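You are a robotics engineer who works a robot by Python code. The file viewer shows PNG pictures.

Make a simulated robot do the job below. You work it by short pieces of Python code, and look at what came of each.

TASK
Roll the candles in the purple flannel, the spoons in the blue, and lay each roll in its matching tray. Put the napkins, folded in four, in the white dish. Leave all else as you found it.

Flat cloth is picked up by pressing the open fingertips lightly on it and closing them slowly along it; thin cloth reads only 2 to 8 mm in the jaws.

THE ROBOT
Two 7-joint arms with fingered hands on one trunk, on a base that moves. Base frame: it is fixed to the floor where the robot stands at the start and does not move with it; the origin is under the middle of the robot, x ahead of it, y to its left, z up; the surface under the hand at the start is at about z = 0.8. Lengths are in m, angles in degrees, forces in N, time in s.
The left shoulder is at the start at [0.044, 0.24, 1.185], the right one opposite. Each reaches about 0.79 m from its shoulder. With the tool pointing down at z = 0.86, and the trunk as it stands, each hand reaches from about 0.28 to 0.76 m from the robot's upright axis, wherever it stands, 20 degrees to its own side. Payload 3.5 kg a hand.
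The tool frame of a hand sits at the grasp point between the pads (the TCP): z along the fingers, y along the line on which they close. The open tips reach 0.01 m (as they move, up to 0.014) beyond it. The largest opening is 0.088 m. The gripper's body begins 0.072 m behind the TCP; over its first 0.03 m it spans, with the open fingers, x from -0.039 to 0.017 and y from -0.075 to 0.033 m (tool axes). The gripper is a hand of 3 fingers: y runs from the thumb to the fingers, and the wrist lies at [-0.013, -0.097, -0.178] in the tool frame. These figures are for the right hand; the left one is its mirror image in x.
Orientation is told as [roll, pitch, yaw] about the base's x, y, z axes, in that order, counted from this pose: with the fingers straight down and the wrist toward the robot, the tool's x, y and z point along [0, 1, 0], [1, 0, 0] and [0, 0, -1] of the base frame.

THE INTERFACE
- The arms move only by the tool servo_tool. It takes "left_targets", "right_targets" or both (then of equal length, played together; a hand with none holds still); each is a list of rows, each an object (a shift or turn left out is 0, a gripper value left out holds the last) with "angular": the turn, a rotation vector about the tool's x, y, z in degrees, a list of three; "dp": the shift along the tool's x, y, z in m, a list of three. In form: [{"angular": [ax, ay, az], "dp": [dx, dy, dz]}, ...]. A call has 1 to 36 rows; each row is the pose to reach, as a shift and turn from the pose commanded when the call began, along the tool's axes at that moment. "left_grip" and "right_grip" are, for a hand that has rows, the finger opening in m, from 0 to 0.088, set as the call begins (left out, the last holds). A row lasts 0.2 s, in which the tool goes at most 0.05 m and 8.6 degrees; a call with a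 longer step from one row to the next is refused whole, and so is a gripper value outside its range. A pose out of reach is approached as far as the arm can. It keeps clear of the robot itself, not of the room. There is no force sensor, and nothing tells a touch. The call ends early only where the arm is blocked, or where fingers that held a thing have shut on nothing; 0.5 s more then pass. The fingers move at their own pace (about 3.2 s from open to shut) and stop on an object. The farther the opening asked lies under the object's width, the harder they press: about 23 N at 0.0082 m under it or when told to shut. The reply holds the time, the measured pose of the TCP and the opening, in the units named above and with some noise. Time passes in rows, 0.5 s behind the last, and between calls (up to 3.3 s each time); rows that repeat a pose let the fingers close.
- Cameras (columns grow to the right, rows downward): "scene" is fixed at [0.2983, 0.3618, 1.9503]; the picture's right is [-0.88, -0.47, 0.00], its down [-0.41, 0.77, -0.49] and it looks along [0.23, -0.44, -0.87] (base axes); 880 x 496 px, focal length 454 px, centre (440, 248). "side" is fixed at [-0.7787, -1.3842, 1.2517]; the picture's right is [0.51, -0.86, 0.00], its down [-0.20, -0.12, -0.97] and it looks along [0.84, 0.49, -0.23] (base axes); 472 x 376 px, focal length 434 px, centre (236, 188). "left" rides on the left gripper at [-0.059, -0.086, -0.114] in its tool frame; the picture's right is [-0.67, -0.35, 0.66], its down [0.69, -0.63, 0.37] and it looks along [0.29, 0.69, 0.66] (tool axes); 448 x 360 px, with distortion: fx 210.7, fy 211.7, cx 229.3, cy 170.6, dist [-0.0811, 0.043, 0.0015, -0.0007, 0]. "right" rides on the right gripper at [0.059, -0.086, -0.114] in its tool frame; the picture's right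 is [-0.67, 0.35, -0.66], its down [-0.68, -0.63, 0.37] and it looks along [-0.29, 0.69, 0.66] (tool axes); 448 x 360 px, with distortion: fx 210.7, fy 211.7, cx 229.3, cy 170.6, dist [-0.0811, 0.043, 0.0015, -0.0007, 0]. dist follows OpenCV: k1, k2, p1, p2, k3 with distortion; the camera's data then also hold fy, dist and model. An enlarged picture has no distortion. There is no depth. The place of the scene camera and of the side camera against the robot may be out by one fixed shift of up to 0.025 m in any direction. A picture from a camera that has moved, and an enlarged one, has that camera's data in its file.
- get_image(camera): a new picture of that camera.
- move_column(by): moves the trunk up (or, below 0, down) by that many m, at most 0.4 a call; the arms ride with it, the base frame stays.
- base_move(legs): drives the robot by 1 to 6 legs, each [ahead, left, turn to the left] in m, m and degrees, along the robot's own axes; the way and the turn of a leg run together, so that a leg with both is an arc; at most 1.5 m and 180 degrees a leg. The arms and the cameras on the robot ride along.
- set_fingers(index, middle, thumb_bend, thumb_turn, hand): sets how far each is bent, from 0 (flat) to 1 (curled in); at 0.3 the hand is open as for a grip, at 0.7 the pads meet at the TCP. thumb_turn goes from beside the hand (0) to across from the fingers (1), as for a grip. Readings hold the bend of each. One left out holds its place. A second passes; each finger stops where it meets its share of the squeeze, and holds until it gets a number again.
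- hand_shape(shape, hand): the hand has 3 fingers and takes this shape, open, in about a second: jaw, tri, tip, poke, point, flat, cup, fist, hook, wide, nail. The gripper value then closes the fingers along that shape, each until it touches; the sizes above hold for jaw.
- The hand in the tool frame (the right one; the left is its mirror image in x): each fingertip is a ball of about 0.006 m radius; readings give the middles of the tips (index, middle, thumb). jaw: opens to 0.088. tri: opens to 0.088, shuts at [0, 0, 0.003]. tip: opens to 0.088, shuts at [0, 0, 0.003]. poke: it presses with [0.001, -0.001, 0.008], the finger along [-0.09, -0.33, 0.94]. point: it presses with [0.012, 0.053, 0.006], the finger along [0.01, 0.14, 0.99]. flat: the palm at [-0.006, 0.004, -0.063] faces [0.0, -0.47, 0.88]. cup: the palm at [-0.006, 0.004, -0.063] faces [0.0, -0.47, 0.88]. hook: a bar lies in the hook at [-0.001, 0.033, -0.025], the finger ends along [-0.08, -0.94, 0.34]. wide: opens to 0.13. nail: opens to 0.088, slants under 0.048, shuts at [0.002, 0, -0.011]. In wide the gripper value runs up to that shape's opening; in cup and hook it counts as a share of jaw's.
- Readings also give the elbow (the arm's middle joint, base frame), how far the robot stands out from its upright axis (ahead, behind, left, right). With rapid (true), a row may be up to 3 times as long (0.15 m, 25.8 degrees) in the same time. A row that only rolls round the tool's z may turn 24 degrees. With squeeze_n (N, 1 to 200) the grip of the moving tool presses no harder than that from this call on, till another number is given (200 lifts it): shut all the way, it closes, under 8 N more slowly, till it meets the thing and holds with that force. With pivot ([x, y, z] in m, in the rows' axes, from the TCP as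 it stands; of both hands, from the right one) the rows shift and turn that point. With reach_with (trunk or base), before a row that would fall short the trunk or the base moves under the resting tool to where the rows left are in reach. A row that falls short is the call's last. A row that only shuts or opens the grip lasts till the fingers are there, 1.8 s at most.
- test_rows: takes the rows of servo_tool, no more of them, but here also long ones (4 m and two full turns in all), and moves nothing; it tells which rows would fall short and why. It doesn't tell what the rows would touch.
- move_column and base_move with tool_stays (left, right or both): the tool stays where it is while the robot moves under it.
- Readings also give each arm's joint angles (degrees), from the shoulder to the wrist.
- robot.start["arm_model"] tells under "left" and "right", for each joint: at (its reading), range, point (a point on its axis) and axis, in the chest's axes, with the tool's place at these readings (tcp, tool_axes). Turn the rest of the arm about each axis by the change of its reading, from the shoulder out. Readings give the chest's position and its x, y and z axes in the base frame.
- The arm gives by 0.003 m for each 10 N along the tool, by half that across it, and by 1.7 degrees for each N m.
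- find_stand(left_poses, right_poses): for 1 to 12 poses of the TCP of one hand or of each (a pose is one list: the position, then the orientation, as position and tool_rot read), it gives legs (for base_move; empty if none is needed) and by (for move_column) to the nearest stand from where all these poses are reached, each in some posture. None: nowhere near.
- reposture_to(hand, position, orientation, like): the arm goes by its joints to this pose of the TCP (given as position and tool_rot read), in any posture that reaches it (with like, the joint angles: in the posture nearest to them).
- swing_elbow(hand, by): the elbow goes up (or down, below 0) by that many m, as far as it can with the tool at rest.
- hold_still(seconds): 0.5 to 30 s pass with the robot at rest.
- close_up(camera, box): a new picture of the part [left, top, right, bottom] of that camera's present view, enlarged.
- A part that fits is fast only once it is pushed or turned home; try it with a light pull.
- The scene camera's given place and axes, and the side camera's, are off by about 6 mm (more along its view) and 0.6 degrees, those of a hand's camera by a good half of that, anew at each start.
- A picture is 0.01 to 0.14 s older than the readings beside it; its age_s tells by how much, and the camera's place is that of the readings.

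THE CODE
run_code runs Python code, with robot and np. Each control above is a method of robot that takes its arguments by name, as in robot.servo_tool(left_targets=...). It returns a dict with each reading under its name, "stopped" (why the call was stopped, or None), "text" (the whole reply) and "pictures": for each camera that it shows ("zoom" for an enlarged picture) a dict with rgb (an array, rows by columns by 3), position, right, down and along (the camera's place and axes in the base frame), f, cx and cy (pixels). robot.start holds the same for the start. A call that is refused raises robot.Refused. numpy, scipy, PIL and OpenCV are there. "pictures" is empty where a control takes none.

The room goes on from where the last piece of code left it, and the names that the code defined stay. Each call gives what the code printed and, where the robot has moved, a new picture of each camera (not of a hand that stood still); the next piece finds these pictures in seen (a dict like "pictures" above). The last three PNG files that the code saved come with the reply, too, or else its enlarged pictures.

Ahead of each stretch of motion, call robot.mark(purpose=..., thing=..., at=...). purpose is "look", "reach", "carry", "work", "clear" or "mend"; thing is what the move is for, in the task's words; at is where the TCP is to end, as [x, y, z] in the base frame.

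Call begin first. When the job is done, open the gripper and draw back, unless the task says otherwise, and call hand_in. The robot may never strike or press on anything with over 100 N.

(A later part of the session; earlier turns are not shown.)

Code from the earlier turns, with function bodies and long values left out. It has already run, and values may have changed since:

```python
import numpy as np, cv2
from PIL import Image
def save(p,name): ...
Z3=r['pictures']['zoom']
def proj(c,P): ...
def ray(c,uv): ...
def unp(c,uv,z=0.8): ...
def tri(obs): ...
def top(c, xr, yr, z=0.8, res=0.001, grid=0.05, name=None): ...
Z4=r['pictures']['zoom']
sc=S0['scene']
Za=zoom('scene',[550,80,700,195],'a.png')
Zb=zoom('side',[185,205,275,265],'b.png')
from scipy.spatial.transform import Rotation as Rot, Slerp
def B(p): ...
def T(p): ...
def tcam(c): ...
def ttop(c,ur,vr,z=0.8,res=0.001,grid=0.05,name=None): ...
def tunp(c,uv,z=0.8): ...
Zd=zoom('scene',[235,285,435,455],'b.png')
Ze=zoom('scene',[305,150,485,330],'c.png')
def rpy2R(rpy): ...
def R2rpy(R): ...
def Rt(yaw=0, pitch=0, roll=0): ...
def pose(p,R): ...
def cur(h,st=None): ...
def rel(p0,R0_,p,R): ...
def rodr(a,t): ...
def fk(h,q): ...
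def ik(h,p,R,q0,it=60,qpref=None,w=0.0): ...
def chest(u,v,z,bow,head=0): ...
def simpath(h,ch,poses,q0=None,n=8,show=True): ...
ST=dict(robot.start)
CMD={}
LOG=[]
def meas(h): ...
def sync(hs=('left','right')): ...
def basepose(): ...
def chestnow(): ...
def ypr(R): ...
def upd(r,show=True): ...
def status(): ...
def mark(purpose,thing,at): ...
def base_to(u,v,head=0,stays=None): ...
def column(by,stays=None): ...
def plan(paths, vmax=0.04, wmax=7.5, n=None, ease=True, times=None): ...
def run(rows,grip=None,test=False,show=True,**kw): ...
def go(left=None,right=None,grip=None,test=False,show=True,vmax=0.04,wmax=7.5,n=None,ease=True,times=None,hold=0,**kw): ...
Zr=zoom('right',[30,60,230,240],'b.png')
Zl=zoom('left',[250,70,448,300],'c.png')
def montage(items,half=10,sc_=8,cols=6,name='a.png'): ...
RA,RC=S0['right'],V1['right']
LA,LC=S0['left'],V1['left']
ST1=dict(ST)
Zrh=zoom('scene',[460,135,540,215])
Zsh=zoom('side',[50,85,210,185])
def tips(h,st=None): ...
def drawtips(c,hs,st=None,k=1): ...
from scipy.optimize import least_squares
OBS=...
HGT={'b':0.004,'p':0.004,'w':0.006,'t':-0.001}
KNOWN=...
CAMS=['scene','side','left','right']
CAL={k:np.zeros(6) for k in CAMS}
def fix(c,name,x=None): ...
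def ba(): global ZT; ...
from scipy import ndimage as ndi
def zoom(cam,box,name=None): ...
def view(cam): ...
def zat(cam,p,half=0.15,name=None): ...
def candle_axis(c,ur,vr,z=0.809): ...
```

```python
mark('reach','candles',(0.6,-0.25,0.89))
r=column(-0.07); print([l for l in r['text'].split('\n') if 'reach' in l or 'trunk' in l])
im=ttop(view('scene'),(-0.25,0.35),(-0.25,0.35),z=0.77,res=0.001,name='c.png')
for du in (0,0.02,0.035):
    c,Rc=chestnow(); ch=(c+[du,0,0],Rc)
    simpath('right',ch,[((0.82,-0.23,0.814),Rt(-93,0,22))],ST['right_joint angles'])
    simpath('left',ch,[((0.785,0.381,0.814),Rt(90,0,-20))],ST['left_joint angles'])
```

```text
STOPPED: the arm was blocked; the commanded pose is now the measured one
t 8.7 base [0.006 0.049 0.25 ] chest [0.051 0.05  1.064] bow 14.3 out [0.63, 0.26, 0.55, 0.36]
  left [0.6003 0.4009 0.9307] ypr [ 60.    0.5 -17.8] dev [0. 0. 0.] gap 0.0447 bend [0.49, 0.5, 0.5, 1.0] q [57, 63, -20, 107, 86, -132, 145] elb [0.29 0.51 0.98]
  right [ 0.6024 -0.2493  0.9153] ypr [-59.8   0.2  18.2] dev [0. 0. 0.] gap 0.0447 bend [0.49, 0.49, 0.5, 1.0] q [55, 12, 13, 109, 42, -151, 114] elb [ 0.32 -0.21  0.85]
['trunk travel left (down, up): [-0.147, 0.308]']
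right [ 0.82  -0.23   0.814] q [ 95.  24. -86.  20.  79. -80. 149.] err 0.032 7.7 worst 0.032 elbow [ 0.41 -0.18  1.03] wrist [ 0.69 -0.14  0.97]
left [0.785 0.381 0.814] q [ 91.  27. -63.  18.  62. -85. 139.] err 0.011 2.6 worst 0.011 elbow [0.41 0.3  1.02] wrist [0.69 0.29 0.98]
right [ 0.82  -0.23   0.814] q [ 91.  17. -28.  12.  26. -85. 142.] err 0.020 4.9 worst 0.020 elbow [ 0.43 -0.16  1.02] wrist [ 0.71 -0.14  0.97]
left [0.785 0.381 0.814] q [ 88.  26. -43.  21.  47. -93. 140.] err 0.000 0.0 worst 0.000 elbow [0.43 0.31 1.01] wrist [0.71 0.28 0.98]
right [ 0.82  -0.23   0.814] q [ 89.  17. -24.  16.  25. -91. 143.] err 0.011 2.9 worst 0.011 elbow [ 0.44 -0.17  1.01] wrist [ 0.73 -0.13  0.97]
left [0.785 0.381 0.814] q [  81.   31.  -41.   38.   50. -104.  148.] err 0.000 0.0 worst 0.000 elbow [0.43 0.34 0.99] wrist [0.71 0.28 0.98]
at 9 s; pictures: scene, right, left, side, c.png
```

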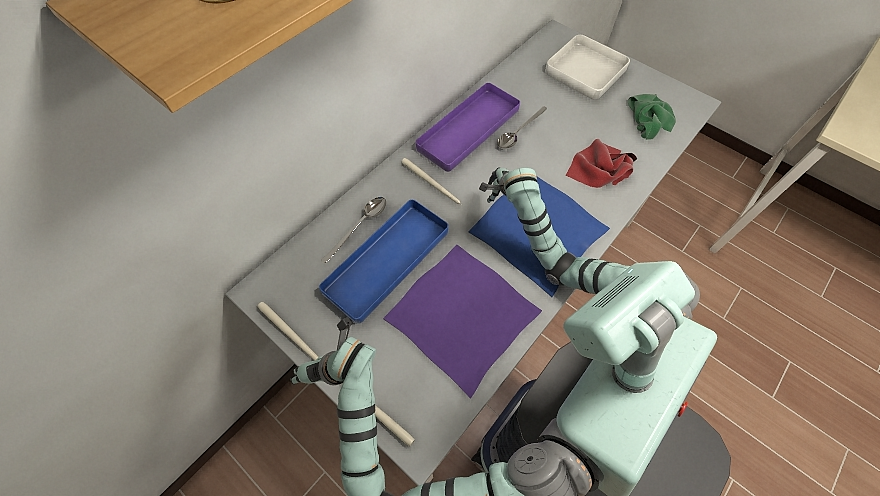

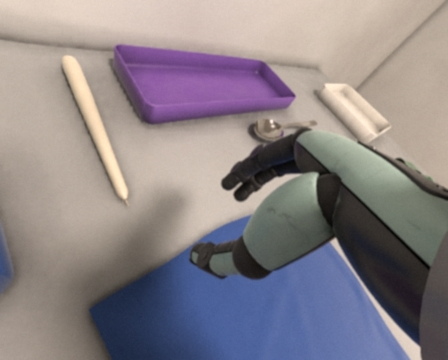

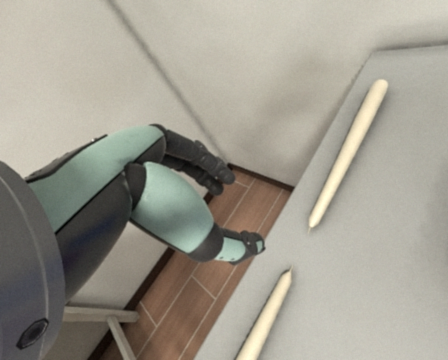

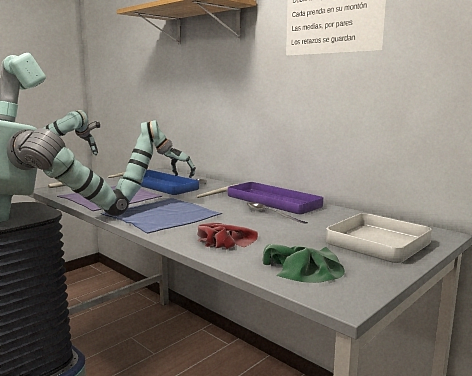

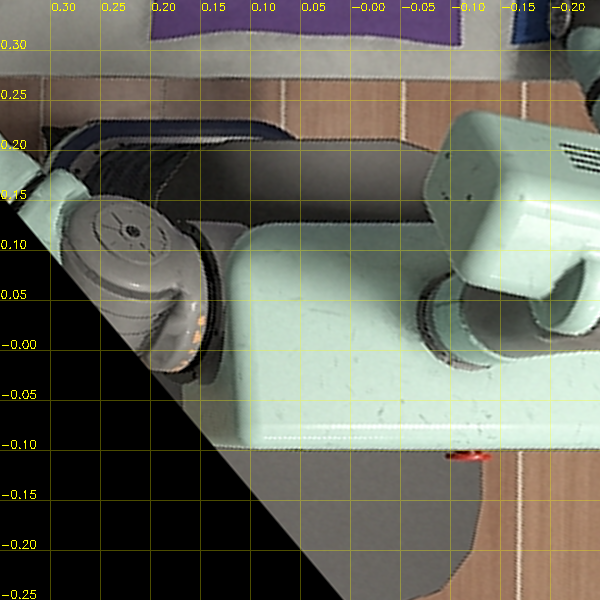

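```python
V2=dict(seen)
print(LOG[-1]['text'])
mark('mend','candles',CMD['right'][0])
r=robot.swing_elbow(hand='right',by=0.12); upd(r); print([l for l in r['text'].split('\n') if 'elbow' in l])
ttop(view('scene'),(0.22,0.72),(-0.55,0.25),res=0.001,name='a.png');
```

```text
t: 8.7
left_position: [0.6744, 0.2574, 0.9307]
left_tool_rot: [-17.8, 0.5, 47.2]
left_finger_gap: 0.0447
left_shape: jaw
left_bend: [0.49, 0.5, 0.5, 1.0]
left_fingertips: [[-0.0051, 0.0283, 0.0038], [0.009, 0.0281, 0.0024], [0.0006, -0.029, 0.0017]]
left_joint angles: [56.9, 63.0, -20.2, 107.3, 86.2, -132.4, 144.9]
left_elbow: [0.397, 0.436, 0.982]
right_position: [0.5319, -0.377, 0.9153]
right_tool_rot: [18.2, 0.2, -72.7]
right_finger_gap: 0.0447
right_shape: jaw
right_bend: [0.49, 0.49, 0.5, 1.0]
right_fingertips: [[0.0056, 0.0278, 0.005], [-0.0086, 0.0289, 0.0035], [0.0001, -0.0295, 0.002]]
right_joint angles: [55.2, 11.6, 13.1, 108.7, 42.5, -151.4, 113.8]
right_elbow: [0.269, -0.279, 0.85]
trunk travel left (down, up): [-0.147, 0.308]
robot x, y, heading: [0.017, 0.0463, -12.6]
stands out: [0.63, 0.26, 0.55, 0.36]
chest position: [0.0606, 0.0377, 1.0637]
chest axes: [[0.9445, -0.216, -0.2475], [0.2222, 0.975, -0.0029], [0.2419, -0.0523, 0.9689]]
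stopped: the arm was blocked; the commanded pose is now the measured one
t 10.2 base [0.006 0.049 0.15 ] chest [0.054 0.047 1.063] bow 14.5 out [0.63, 0.26, 0.54, 0.52]
  left [0.6023 0.3993 0.931 ] ypr [ 60.    0.4 -17.6] dev [ 2.  -1.6  0.3] gap 0.0447 bend [0.49, 0.5, 0.5, 1.0] q [57, 63, -20, 108, 86, -132, 145] elb [0.29 0.51 0.98]
  right [ 0.6034 -0.2518  0.9139] ypr [-60.    0.2  18. ] dev [ 1.  -2.5 -1.4] gap 0.0447 bend [0.49, 0.49, 0.5, 1.0] q [60, 56, -25, 110, 87, -140, 156] elb [ 0.31 -0.39  0.97]
['left_elbow: [0.396, 0.437, 0.983]', 'right_elbow: [0.217, -0.452, 0.966]']
at 10 s; pictures: scene, side, a.png
```

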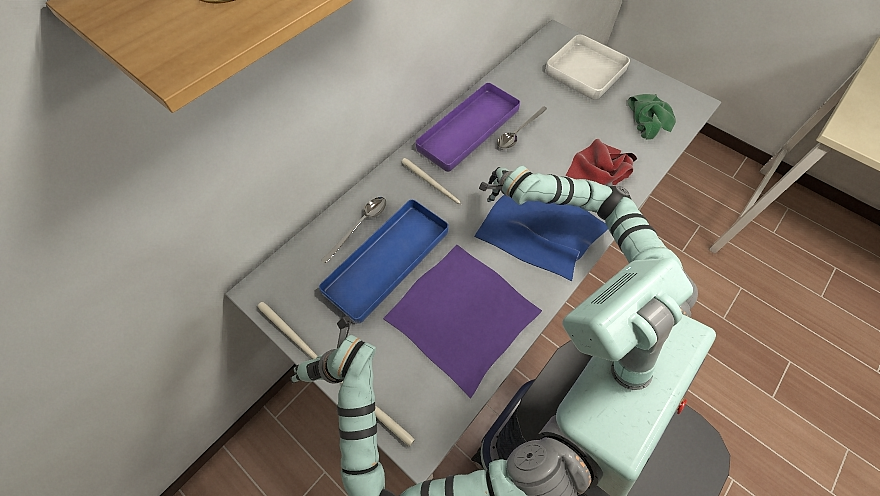

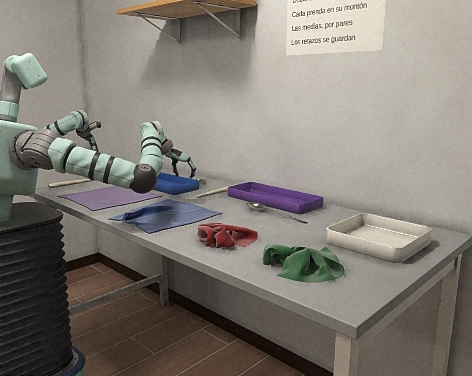

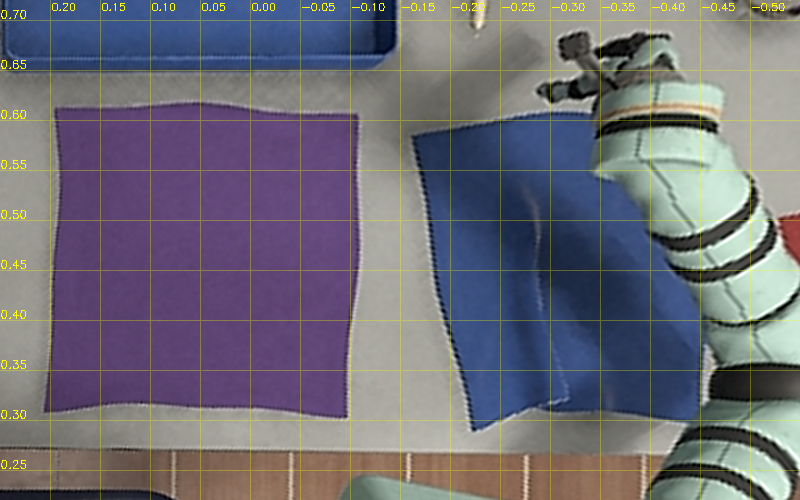

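```python
sync()
mark('reach','candles',(0.76,-0.228,0.87))
base_to(0.038,0.035,0)
L=[((0.70,0.385,0.905),Rt(80,0,-20)),((0.765,0.381,0.865),Rt(90,0,-22)),((0.783,0.381,0.815),Rt(90,0,-22))]
Rr=[((0.71,-0.235,0.895),Rt(-80,0,24)),((0.79,-0.229,0.865),Rt(-93,0,27)),((0.815,-0.2295,0.815),Rt(-93,0,27))]
go(L,Rr,test=True)
simpath('left',chestnow(),L,ST['left_joint angles']); simpath('right',chestnow(),Rr,ST['right_joint angles'])
```

```text
t 11.7 base [ 0.038  0.037 -0.35 ] chest [0.087 0.033 1.063] bow 14.6 out [0.63, 0.25, 0.54, 0.52]
  left [0.6356 0.3836 0.9307] ypr [ 59.8   0.4 -17.6] dev [0. 0. 0.] gap 0.0447 bend [0.49, 0.5, 0.5, 1.0] q [57, 63, -20, 108, 86, -132, 145] elb [0.32 0.5  0.98]
  right [ 0.6355 -0.2674  0.914 ] ypr [-60.1   0.3  18.1] dev [0. 0. 0.] gap 0.0447 bend [0.49, 0.49, 0.5, 1.0] q [60, 56, -25, 110, 87, -140, 156] elb [ 0.34 -0.41  0.97]
TEST 8 rows: right hand would fall short: row 8 (row 8: the arm is stretched; short by 0.01 m and 0.0 degrees; the last pose is in reach with the trunk moved by -0.1 m; with reach_with the robot looks for a place from which the rows are in reach)
left fingertips at the last pose, as now bent (base frame): [[0.86, 0.223, 0.814], [0.847, 0.226, 0.809], [0.842, 0.169, 0.814]]
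right fingertips at the last pose, as now bent (base frame): [[0.741, -0.433, 0.816], [0.728, -0.43, 0.81], [0.751, -0.377, 0.815]]
left [0.7   0.385 0.905] q [  67.   51.  -29.   86.   76. -137.  160.] err 0.000 0.0 worst 0.000 elbow [0.38 0.44 0.97] wrist [0.61 0.3  1.07]
left [0.765 0.381 0.865] q [  77.   41.  -38.   58.   59. -119.  156.] err 0.000 0.0 worst 0.000 elbow [0.42 0.38 0.99] wrist [0.69 0.28 1.03]
left [0.783 0.381 0.815] q [  79.   36.  -43.   45.   53. -104.  150.] err 0.000 0.0 worst 0.000 elbow [0.43 0.35 0.98] wrist [0.7  0.28 0.98]
right [ 0.71  -0.235  0.895] q [  70.   40.  -32.   86.   72. -143.  171.] err 0.000 0.0 worst 0.000 elbow [ 0.4  -0.32  0.95] wrist [ 0.61 -0.15  1.05]
right [ 0.79  -0.229  0.865] q [  85.   28.  -43.   46.   54. -117.  164.] err 0.000 0.0 worst 0.000 elbow [ 0.44 -0.24  1.  ] wrist [ 0.7  -0.13  1.02]
right [ 0.815 -0.23   0.815] q [ 93.  16. -53.  11.  48. -87. 150.] err 0.002 0.6 worst 0.002 elbow [ 0.44 -0.16  1.02] wrist [ 0.72 -0.13  0.97]
at 12 s; pictures: scene, right, left, side
```

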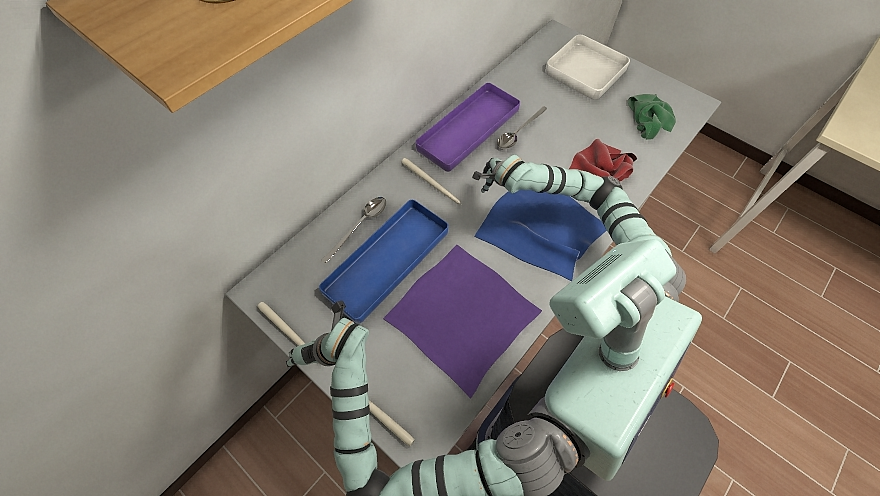

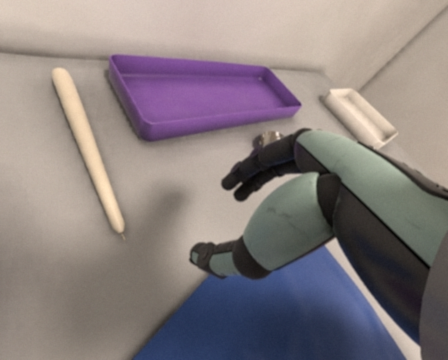

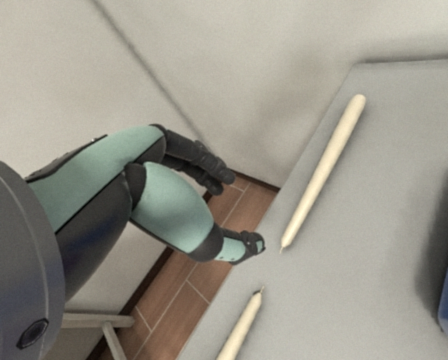

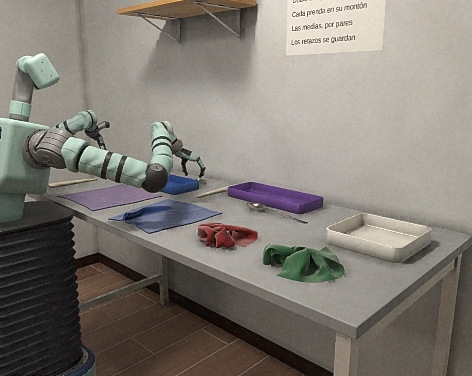

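```python
V3=dict(seen)
L=[((0.72,0.382,0.895),Rt(70,0,-19)),((0.775,0.381,0.845),Rt(90,0,-20)),((0.783,0.381,0.814),Rt(90,0,-20))]
Rr=[((0.735,-0.238,0.885),Rt(-66,0,22)),((0.795,-0.2285,0.845),Rt(-92,0,28)),((0.803,-0.229,0.814),Rt(-93,0,28))]
r=go(L,Rr,test=True)
simpath('left',chestnow(),L,ST['left_joint angles']); simpath('right',chestnow(),Rr,ST['right_joint angles'])
if 'every row' in r['text']:
    mark('reach','candles',Rr[1][0]); go(L[:2],Rr[:2],vmax=0.03,wmax=6)
    a=view('left'); b=view('right')
    Image.fromarray(np.hstack([ttop(a,(0.62,0.95),(0.28,0.48),z=0.809,res=0.0005),ttop(b,(0.62,0.95),(-0.33,-0.13),z=0.809,res=0.0005)])).save('a.png')
```

```text
TEST 9 rows: every row is in reach
left [0.72  0.382 0.895] q [  67.   50.  -28.   83.   67. -122.  141.] err 0.000 0.0 worst 0.000 elbow [0.38 0.44 0.97] wrist [0.62 0.31 1.06]
left [0.775 0.381 0.845] q [  78.   36.  -36.   49.   53. -113.  150.] err 0.000 0.0 worst 0.000 elbow [0.43 0.36 0.98] wrist [0.7  0.28 1.01]
left [0.783 0.381 0.814] q [  79.   34.  -39.   41.   50. -105.  147.] err 0.000 0.0 worst 0.000 elbow [0.43 0.34 0.98] wrist [0.71 0.28 0.98]
right [ 0.735 -0.238  0.885] q [  70.   43.  -33.   82.   63. -121.  144.] err 0.000 0.0 worst 0.000 elbow [ 0.4  -0.34  0.96] wrist [ 0.62 -0.18  1.05]
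right [ 0.795 -0.228  0.845] q [  83.   26.  -40.   44.   47. -111.  161.] err 0.000 0.0 worst 0.000 elbow [ 0.44 -0.23  0.98] wrist [ 0.7  -0.13  1.  ]
right [ 0.803 -0.229  0.814] q [  85.   22.  -43.   32.   44. -101.  158.] err 0.000 0.0 worst 0.000 elbow [ 0.44 -0.21  0.99] wrist [ 0.71 -0.13  0.97]
NOTE ["left joints allow a turn about the tool's z of: [100.0, -20.0]", "right joints allow a turn about the tool's z of: [10.0, -120.0]"]
t 14.6 base [ 0.038  0.037 -0.35 ] chest [0.087 0.033 1.063] bow 14.6 out [0.77, 0.25, 0.41, 0.34]
  left [0.7748 0.381  0.8448] ypr [ 90.   -0.2 -20.1] dev [-0.2  0.  -0.2] gap 0.0447 bend [0.49, 0.5, 0.5, 1.0] q [78, 36, -34, 51, 53, -115, 150] elb [0.42 0.36 0.98]
  right [ 0.7956 -0.2281  0.8451] ypr [-91.9  -0.1  28. ] dev [0.6 0.4 0.1] gap 0.0447 bend [0.49, 0.49, 0.5, 1.0] q [82, 26, -38, 45, 46, -112, 161] elb [ 0.43 -0.23  0.98]
at 15 s; pictures: scene, right, left, side, a.png
```

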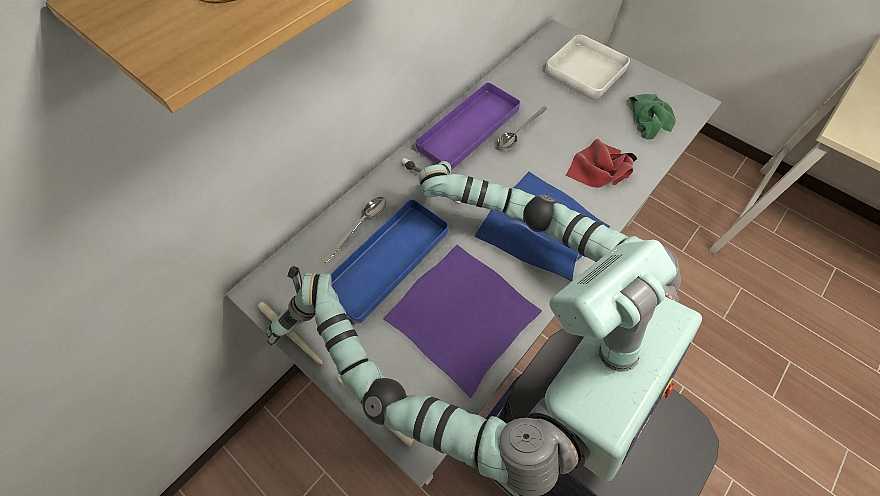

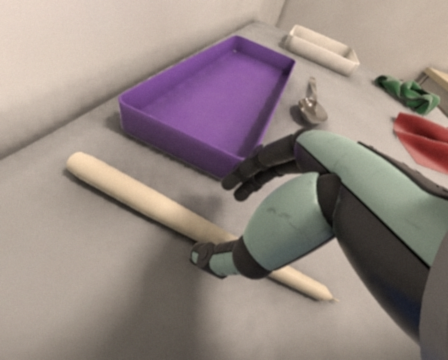

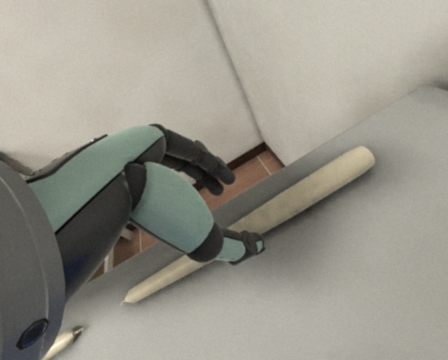

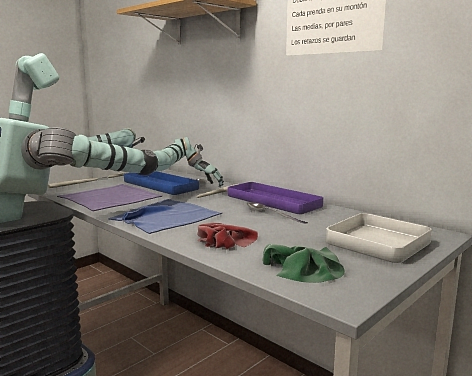

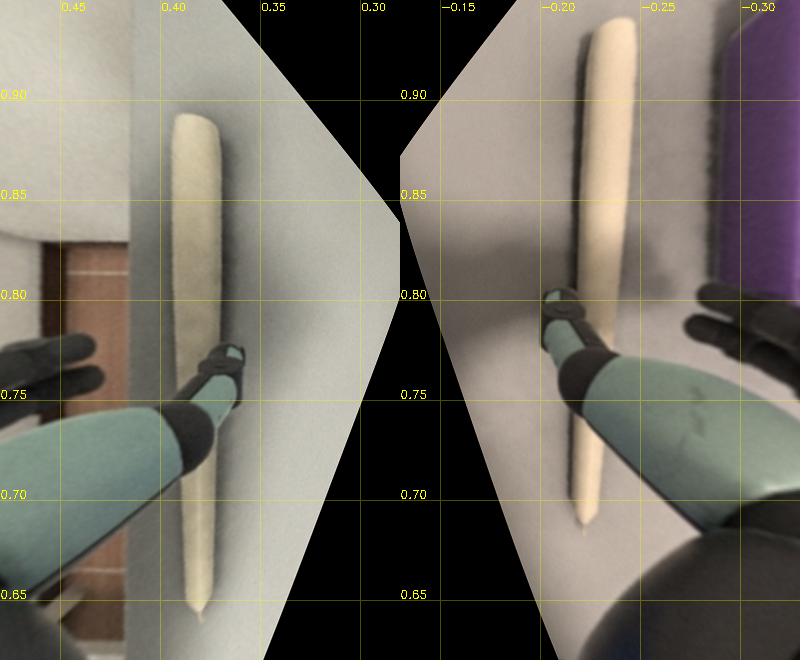

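```python
V4=dict(seen)
def hold(n=1,hs=('left','right'),grip=None,**kw):
    return run({h:[CMD[h]]*n for h in hs},grip,**kw)
def lowtips():
    for h in('left','right'): print(h,T(tips(h)).round(4).tolist())
mark('reach','candles',Rr[2][0])
go([((0.783,0.3815,0.8135),Rt(90,0,-20))],[((0.803,-0.229,0.814),Rt(-93,0,28))],vmax=0.015); lowtips()
hold(1,grip=0.0,squeeze_n=12); lowtips()
```

```text
NOTE ["left joints allow a turn about the tool's z of: [100.0, -10.0]", "right joints allow a turn about the tool's z of: [0.0, -170.0]"]
t 16.0 base [ 0.038  0.037 -0.35 ] chest [0.087 0.033 1.063] bow 14.6 out [0.78, 0.25, 0.41, 0.32]
  left [0.7824 0.3813 0.8136] ypr [ 89.9  -0.2 -20.1] dev [-0.6 -0.2  0.1] gap 0.0447 bend [0.49, 0.5, 0.5, 1.0] q [78, 34, -37, 43, 49, -106, 147] elb [0.42 0.34 0.98]
  right [ 0.8054 -0.2285  0.8142] ypr [-92.8  -0.1  28. ] dev [2.4 0.5 0.2] gap 0.0447 bend [0.49, 0.49, 0.5, 1.0] q [85, 22, -41, 32, 42, -101, 158] elb [ 0.44 -0.21  0.99]
left [[0.7886, 0.4095, 0.8119], [0.7749, 0.4094, 0.8084], [0.7823, 0.3523, 0.8117]]
right [[0.8113, -0.2566, 0.8125], [0.798, -0.2571, 0.8071], [0.8079, -0.1991, 0.8124]]
NOTE ["left joints allow a turn about the tool's z of: [100.0, -10.0]", "right joints allow a turn about the tool's z of: [0.0, -170.0]"]
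t 18.4 base [ 0.038  0.037 -0.35 ] chest [0.087 0.033 1.063] bow 14.6 out [0.78, 0.25, 0.39, 0.32]
  left [0.7826 0.3811 0.8142] ypr [ 89.9  -0.1 -20.1] dev [-0.4 -0.4  0.7] gap 0.0124 bend [0.68, 0.67, 0.6, 1.0] q [78, 34, -37, 43, 49, -106, 147] elb [0.42 0.34 0.98]
  right [ 0.8052 -0.2283  0.8146] ypr [-92.9   0.   28.1] dev [2.2 0.7 0.6] gap 0.0101 bend [0.68, 0.68, 0.62, 1.0] q [85, 22, -41, 32, 42, -101, 158] elb [ 0.44 -0.21  0.99]
left [[0.7881, 0.3904, 0.8129], [0.7755, 0.3904, 0.8089], [0.784, 0.3642, 0.8127]]
right [[0.8099, -0.237, 0.8139], [0.7986, -0.2372, 0.8079], [0.8068, -0.2138, 0.8123]]
at 18 s; pictures: scene, right, left, side
```

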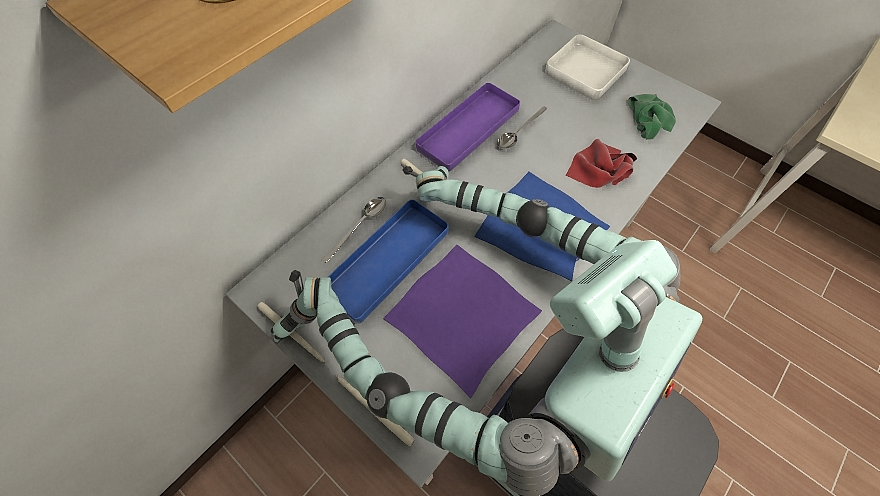

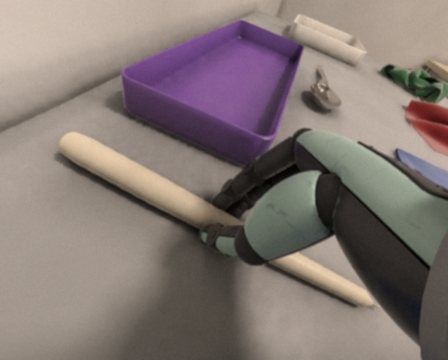

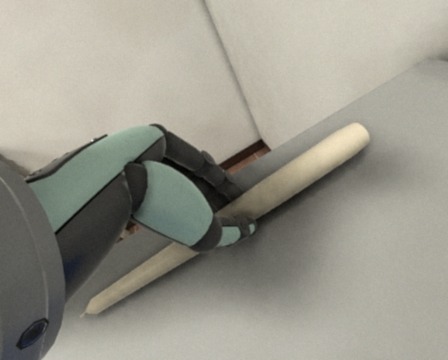

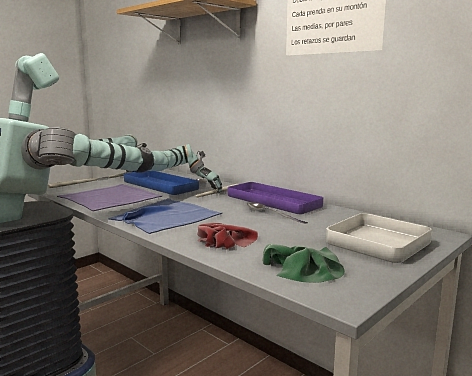

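```python
V5=dict(seen)
mark('carry','candles',(0.77,-0.229,0.89))
go([((0.781,0.3815,0.835),Rt(90,0,-20)),((0.755,0.375,0.89),Rt(82,0,-20))],[((0.801,-0.229,0.835),Rt(-92,0,28)),((0.77,-0.225,0.89),Rt(-80,0,28))],vmax=0.02,wmax=4); lowtips()
```

```text
NOTE ["left joints allow a turn about the tool's z of: [160.0, -40.0]", "right joints allow a turn about the tool's z of: [40.0, -100.0]"]
t 20.8 base [ 0.038  0.037 -0.35 ] chest [0.087 0.033 1.064] bow 14.5 out [0.75, 0.25, 0.44, 0.4]
  left [0.7538 0.3747 0.8901] ypr [ 82.   -0.2 -20.1] dev [-1.2 -0.3  0.1] gap 0.0118 bend [0.68, 0.67, 0.6, 1.0] q [74, 42, -30, 68, 60, -125, 148] elb [0.41 0.39 0.98]
  right [ 0.7686 -0.2241  0.8919] ypr [-80.1  -0.4  27.9] dev [-1.4  0.9  1.9] gap 0.0095 bend [0.7, 0.68, 0.63, 1.0] q [76, 34, -34, 70, 55, -123, 157] elb [ 0.42 -0.29  0.97]
left [[0.7612, 0.3824, 0.8892], [0.7466, 0.385, 0.8837], [0.7518, 0.3578, 0.8888]]
right [[0.7743, -0.2315, 0.8917], [0.7641, -0.2343, 0.8853], [0.7668, -0.2096, 0.8895]]
at 21 s; pictures: scene, right, left, side
```

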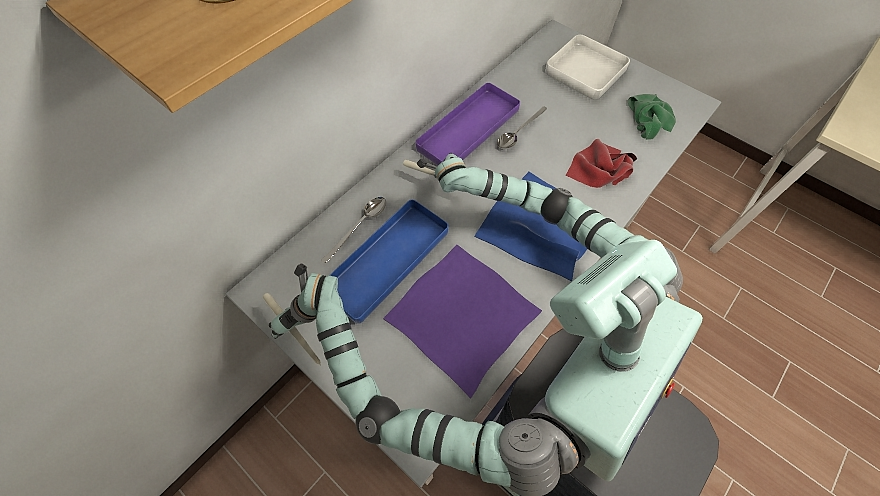

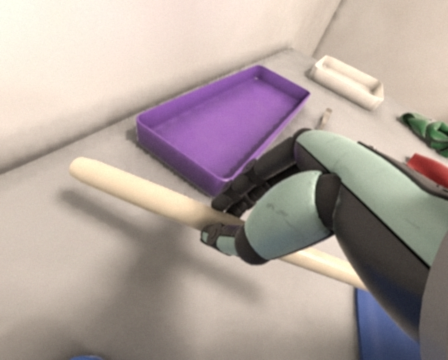

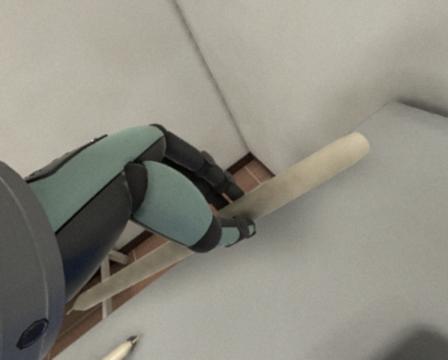

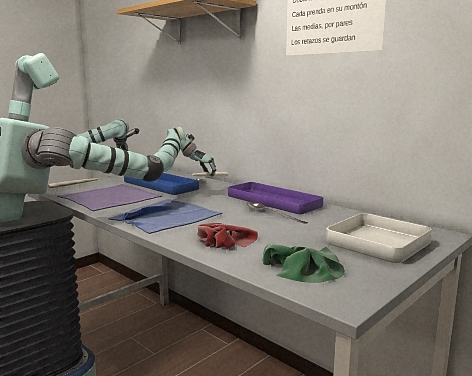

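```python
V6=dict(seen)
mark('carry','candles',(0.445,0.045,0.82))
base_to(-0.04,0.05,0)
r=column(0.09); print([l for l in r['text'].split('\n') if 'reach' in l or 'trunk' in l])
a=zat('scene',meas('right')[0],0.16,'a.png'); b=zat('side',meas('right')[0],0.16,'b.png'); c=zat('side',meas('left')[0],0.16,'c.png')
```

```text
t 22.4 base [-0.041  0.048 -0.05 ] chest [0.009 0.047 1.064] bow 14.5 out [0.75, 0.26, 0.44, 0.4]
  left [0.6743 0.3908 0.8895] ypr [ 82.1  -0.2 -20.1] dev [0. 0. 0.] gap 0.0118 bend [0.68, 0.67, 0.6, 1.0] q [74, 42, -30, 67, 60, -125, 148] elb [0.33 0.41 0.98]
  right [ 0.6917 -0.2083  0.8912] ypr [-79.9   0.   28. ] dev [0. 0. 0.] gap 0.0095 bend [0.7, 0.68, 0.63, 1.0] q [76, 34, -34, 70, 55, -122, 157] elb [ 0.34 -0.27  0.97]
t 24.1 base [-0.041  0.048 -0.05 ] chest [-0.027  0.046  1.161] bow 7.5 out [0.75, 0.26, 0.39, 0.3]
  left [0.675  0.3905 0.9782] ypr [ 82.1  -0.3 -20. ] dev [0. 0. 0.] gap 0.0118 bend [0.68, 0.67, 0.6, 1.0] q [70, 20, 3, 49, 16, -109, 122] elb [0.31 0.32 1.06]
  right [ 0.6926 -0.2083  0.9793] ypr [-79.6  -0.1  27.6] dev [0. 0. 0.] gap 0.0095 bend [0.7, 0.68, 0.63, 1.0] q [70, 11, 2, 51, 8, -105, 128] elb [ 0.31 -0.18  1.05]
['trunk travel left (down, up): [-0.237, 0.217]']
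at 24 s; pictures: scene, right, left, side, a.png, b.png, c.png
```

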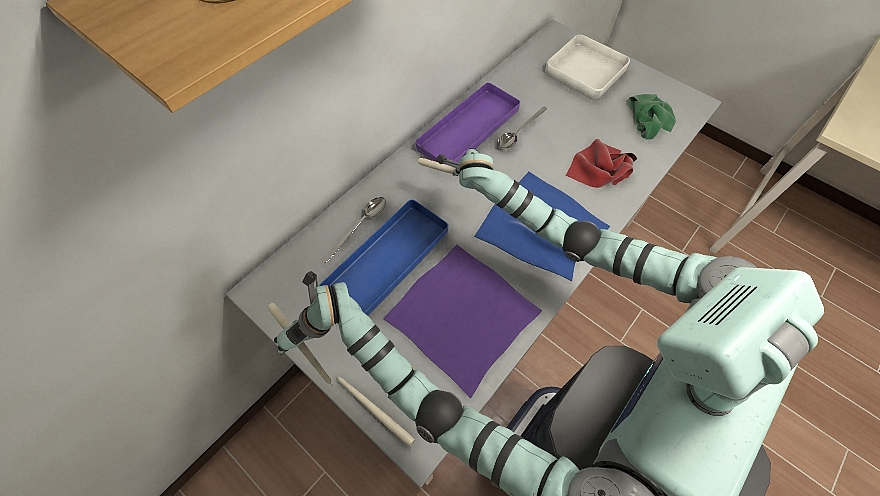

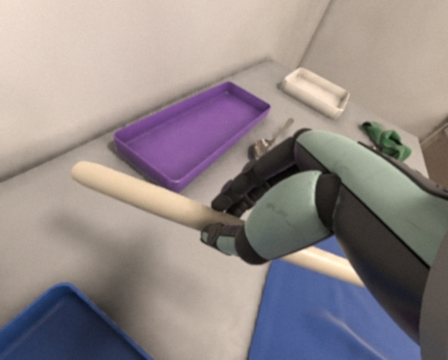

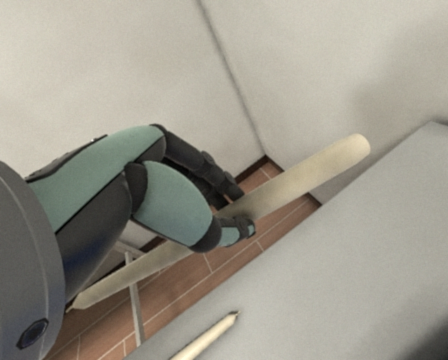

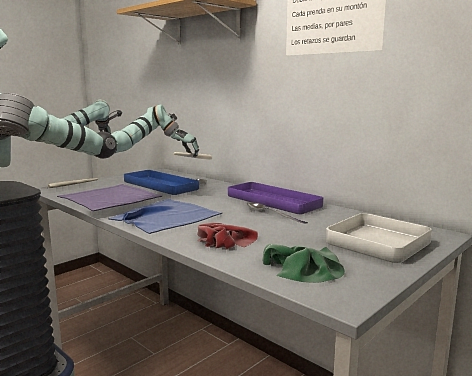

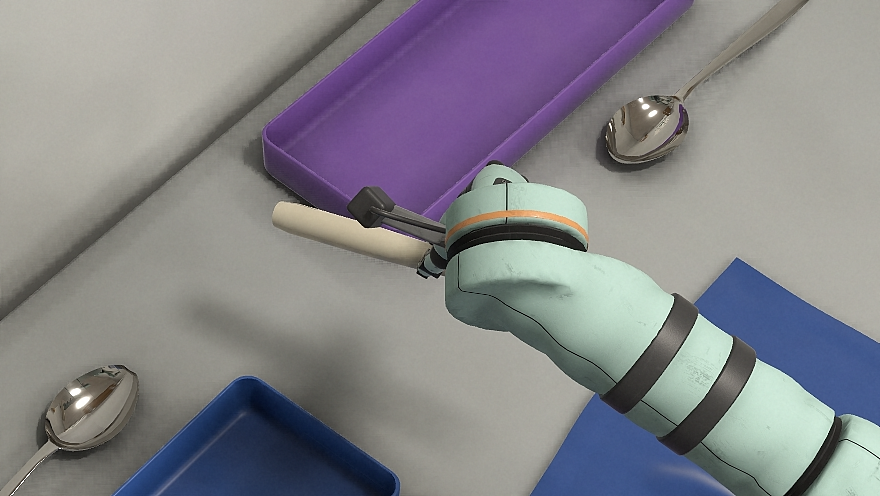

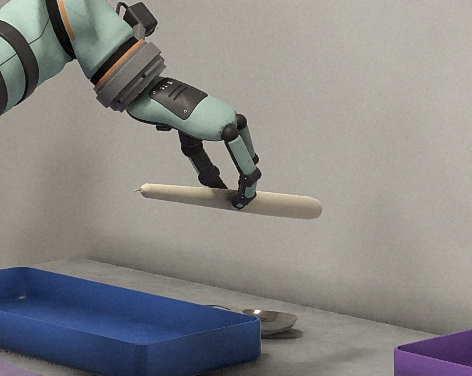

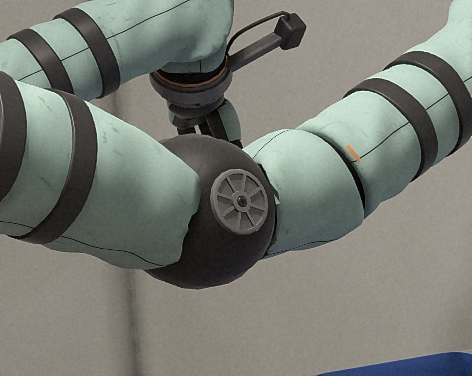

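```python
V7=dict(seen)
Rv=view('right'); Lv=view('left')
d=zat('scene',meas('left')[0],0.17,'a.png')
P,e=tri([(a,(277,213)),(b,(320,209)),(Rv,(77,170))]); print(T(P),e)
p,R=meas('right'); Pt=R.T@(T(P)-p); print('thick end in tool',Pt)
# tip: on the side ray, 0.246 from the thick end
dd=ray(b,(141,190)); ts=np.linspace(1.4,2.2,8001); X=b['position']+ts[:,None]*dd; err=np.abs(np.linalg.norm(X-P,axis=1)-0.246)
for i in range(1,len(ts)-1):
    if err[i]<err[i-1] and err[i]<=err[i+1]: print(err[i],T(X[i]),R.T@(T(X[i])-p))
print(ST['right_fingertips'],ST['left_fingertips'])
```

```text
[ 0.81505822 -0.18257083  0.94462722] [np.float64(0.0028919746695483693), np.float64(0.0010029990583078881), np.float64(0.002749069888848284)]
thick end in tool [ 0.0948184  -0.00335428  0.08868839]
3.3179628693869034e-05 [ 0.57809843 -0.22539817  0.99510692] [-0.09519074 -0.00370807 -0.06760852]
1.5070992320703747e-05 [0.80739162 0.06316963 0.9358942 ] [ 0.12341122 -0.24648846  0.11301195]
[[0.0036, 0.0056, 0.0024], [-0.0086, 0.0092, 0.003], [-0.0004, -0.0146, 0.0024]] [[-0.0055, 0.0086, 0.003], [0.0103, 0.0091, 0.0031], [0.0001, -0.0171, 0.0013]]
at 24 s; pictures: a.png
```

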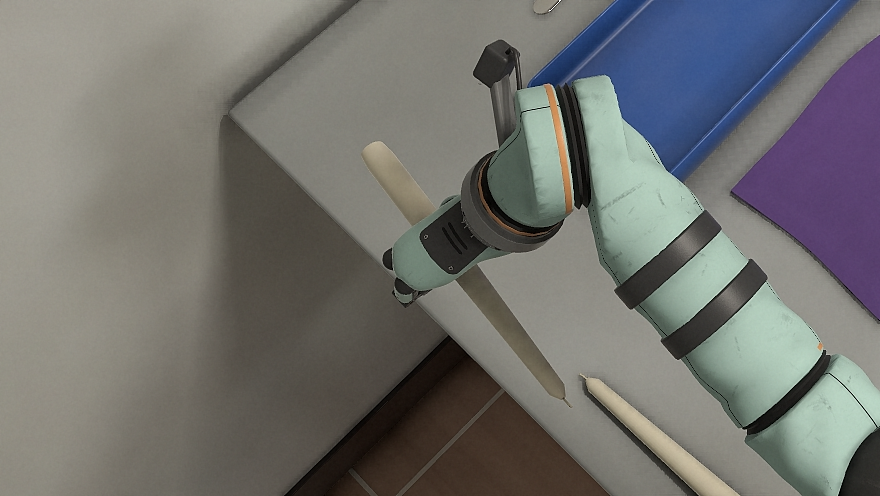

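```python
p,R=meas('left')
P1,e1=tri([(d,(372,149)),(Lv,(364,143))]); P2,e2=tri([(d,(565,399)),(Lv,(76,306))])
print(R.T@(T(P1)-p),R.T@(T(P2)-p),e1,e2,np.linalg.norm(P1-P2))
VC=0.052
# right candle: middle of the candle in tool frame
midR=np.array([0,-0.0035,0.0105]); RR=Rt(0,0,38)
pR=np.array([0.446,VC,0.8125])-RR@midR; print(pR)
L=[((0.60,0.36,0.955),Rt(45,0,-21)),((0.50,0.32,0.92),Rt(10,0,-22))]
Rr=[((0.57,-0.07,0.93),Rt(-38,0,33)),(pR+[0,0,0.03],RR)]
r=go(L,Rr,test=True)
simpath('left',chestnow(),L,ST['left_joint angles']); simpath('right',chestnow(),Rr+[(pR,RR)],ST['right_joint angles'])
```

```text
[-0.09266919 -0.00392244  0.04492632] [ 0.13250019 -0.00443169 -0.04946602] [np.float64(0.0016957376783006245), np.float64(0.0016957376783006068)] [np.float64(0.0004511124673864728), np.float64(0.0004511124673862271)] 0.24415450682511028
[0.4495     0.04553555 0.82077411]
TEST 12 rows: every row is in reach
left [0.6   0.36  0.955] q [  46.   22.    6.   89.   39. -109.   89.] err 0.000 0.0 worst 0.000 elbow [0.24 0.37 0.96] wrist [0.48 0.34 1.12]
left [0.5  0.32 0.92] q [  28.   26.    9.  108.   67. -107.   62.] err 0.000 0.0 worst 0.000 elbow [0.16 0.41 0.92] wrist [0.39 0.38 1.08]
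right [ 0.57 -0.07  0.93] q [  40.    6.   -9.   99.   26. -101.  100.] err 0.000 0.0 worst 0.000 elbow [ 0.21 -0.19  0.92] wrist [ 0.43 -0.1   1.07]
right [0.45  0.046 0.851] q [ 25.  12. -25. 107.  43. -77.  73.] err 0.000 0.0 worst 0.000 elbow [ 0.14 -0.23  0.88] wrist [ 0.35 -0.07  0.98]
right [0.45  0.046 0.821] q [ 23.  12. -26. 103.  40. -70.  70.] err 0.000 0.0 worst 0.000 elbow [ 0.13 -0.23  0.88] wrist [ 0.35 -0.07  0.95]
at 24 s; pictures: scene, side
```

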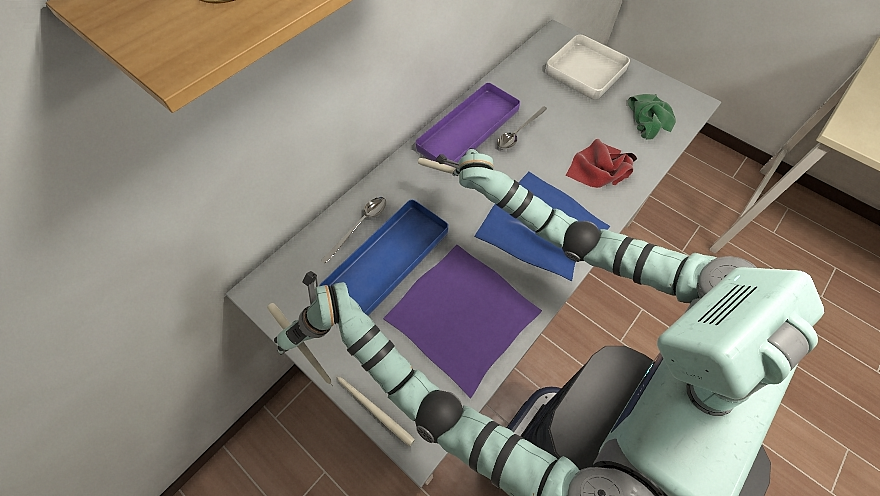

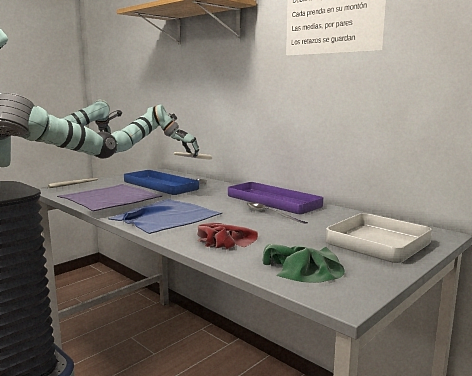

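```python
mark('carry','candles',pR)
L3=L+[((0.49,0.315,0.915),Rt(6,0,-22))]; R3=Rr+[(pR+[0,0,0.0005],RR)]
go(L3,R3,vmax=0.035,wmax=6,times=[6.5,6.5,2.5]); lowtips()
a=zat('scene',(0.44,0.05,0.81),0.17,'a.png'); b=zat('side',(0.44,0.05,0.83),0.12,'b.png')
```

```text
STOPPED: stopped in row 6 (right hand): the held thing left the tool; the commanded pose is now the measured one
NOTE ["left joints allow a turn about the tool's z of: [130.0, -80.0]", "right joints allow a turn about the tool's z of: [80.0, -80.0]"]
t 25.7 base [-0.041  0.048 -0.05 ] chest [-0.03   0.047  1.161] bow 7.3 out [0.68, 0.26, 0.38, 0.33]
  left [0.6144 0.3677 0.9624] ypr [ 52.5  -0.1 -21.1] dev [0. 0. 0.] gap 0.0118 bend [0.7, 0.67, 0.6, 1.0] q [50, 21, 6, 84, 34, -110, 95] elb [0.25 0.36 0.98]
  right [ 0.5916 -0.0939  0.9443] ypr [-46.4   0.   32.5] dev [0. 0. 0.] gap 0.0 bend [0.71, 0.71, 0.7, 1.0] q [46, 13, -13, 95, 30, -106, 114] elb [ 0.23 -0.22  0.94]
left [[0.6246, 0.3707, 0.9616], [0.6152, 0.3797, 0.9547], [0.6037, 0.3539, 0.9599]]
right [[0.5968, -0.0917, 0.9447], [0.5889, -0.0993, 0.9359], [0.5874, -0.0887, 0.9425]]
at 26 s; pictures: scene, right, left, side, a.png, b.png
```

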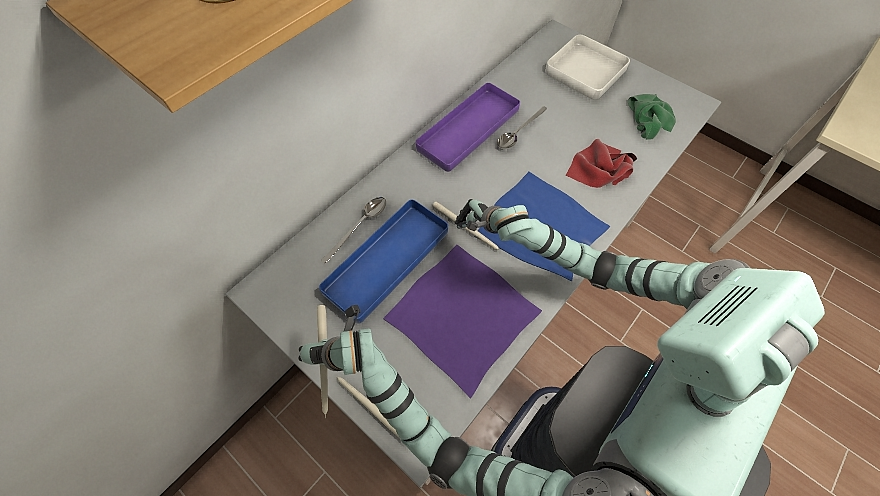

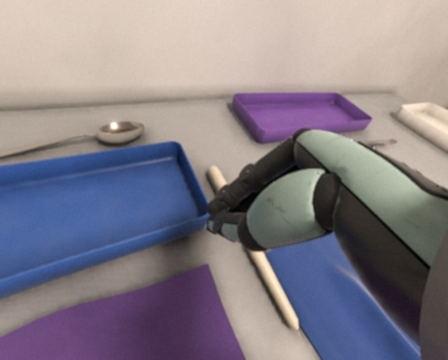

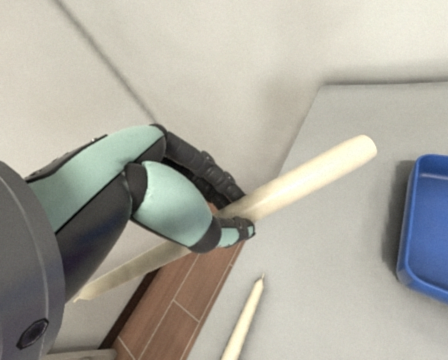

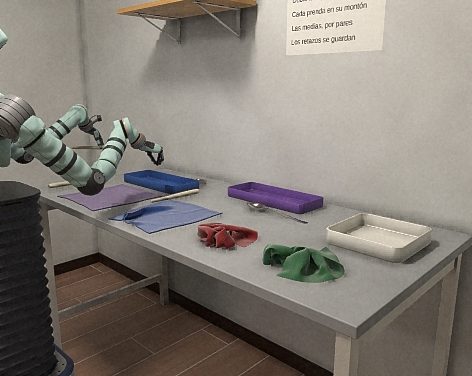

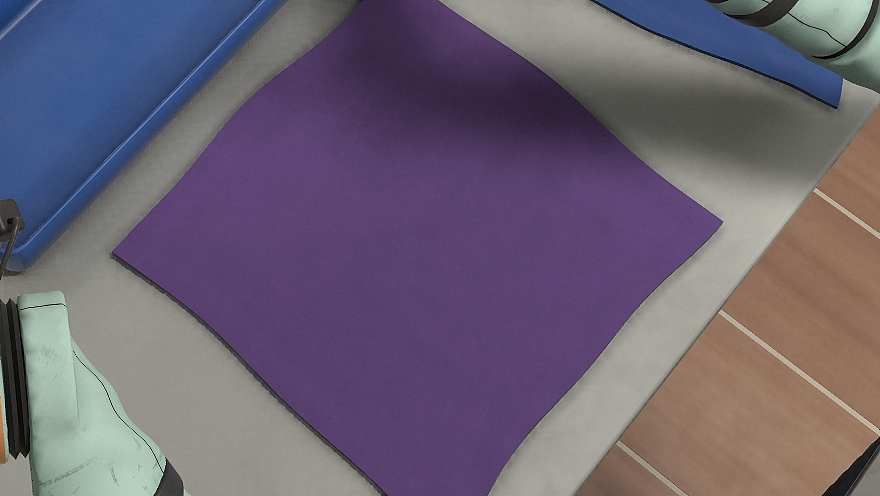

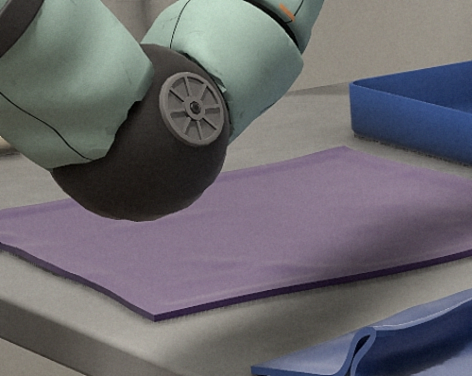

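```python
V8=dict(seen)
Rv=view('right'); Lv=view('left')
a=zat('scene',(0.62,-0.16,0.81),0.16,'a.png'); d=zat('scene',meas('left')[0],0.17,'b.png')
Image.fromarray(np.hstack([ttop(a,(0.42,0.8),(-0.28,-0.05),z=0.809,res=0.0006),ttop(Rv,(0.42,0.8),(-0.28,-0.05),z=0.809,res=0.0006)])).save('c.png')
```

```text
at 26 s; pictures: a.png, b.png, c.png
```

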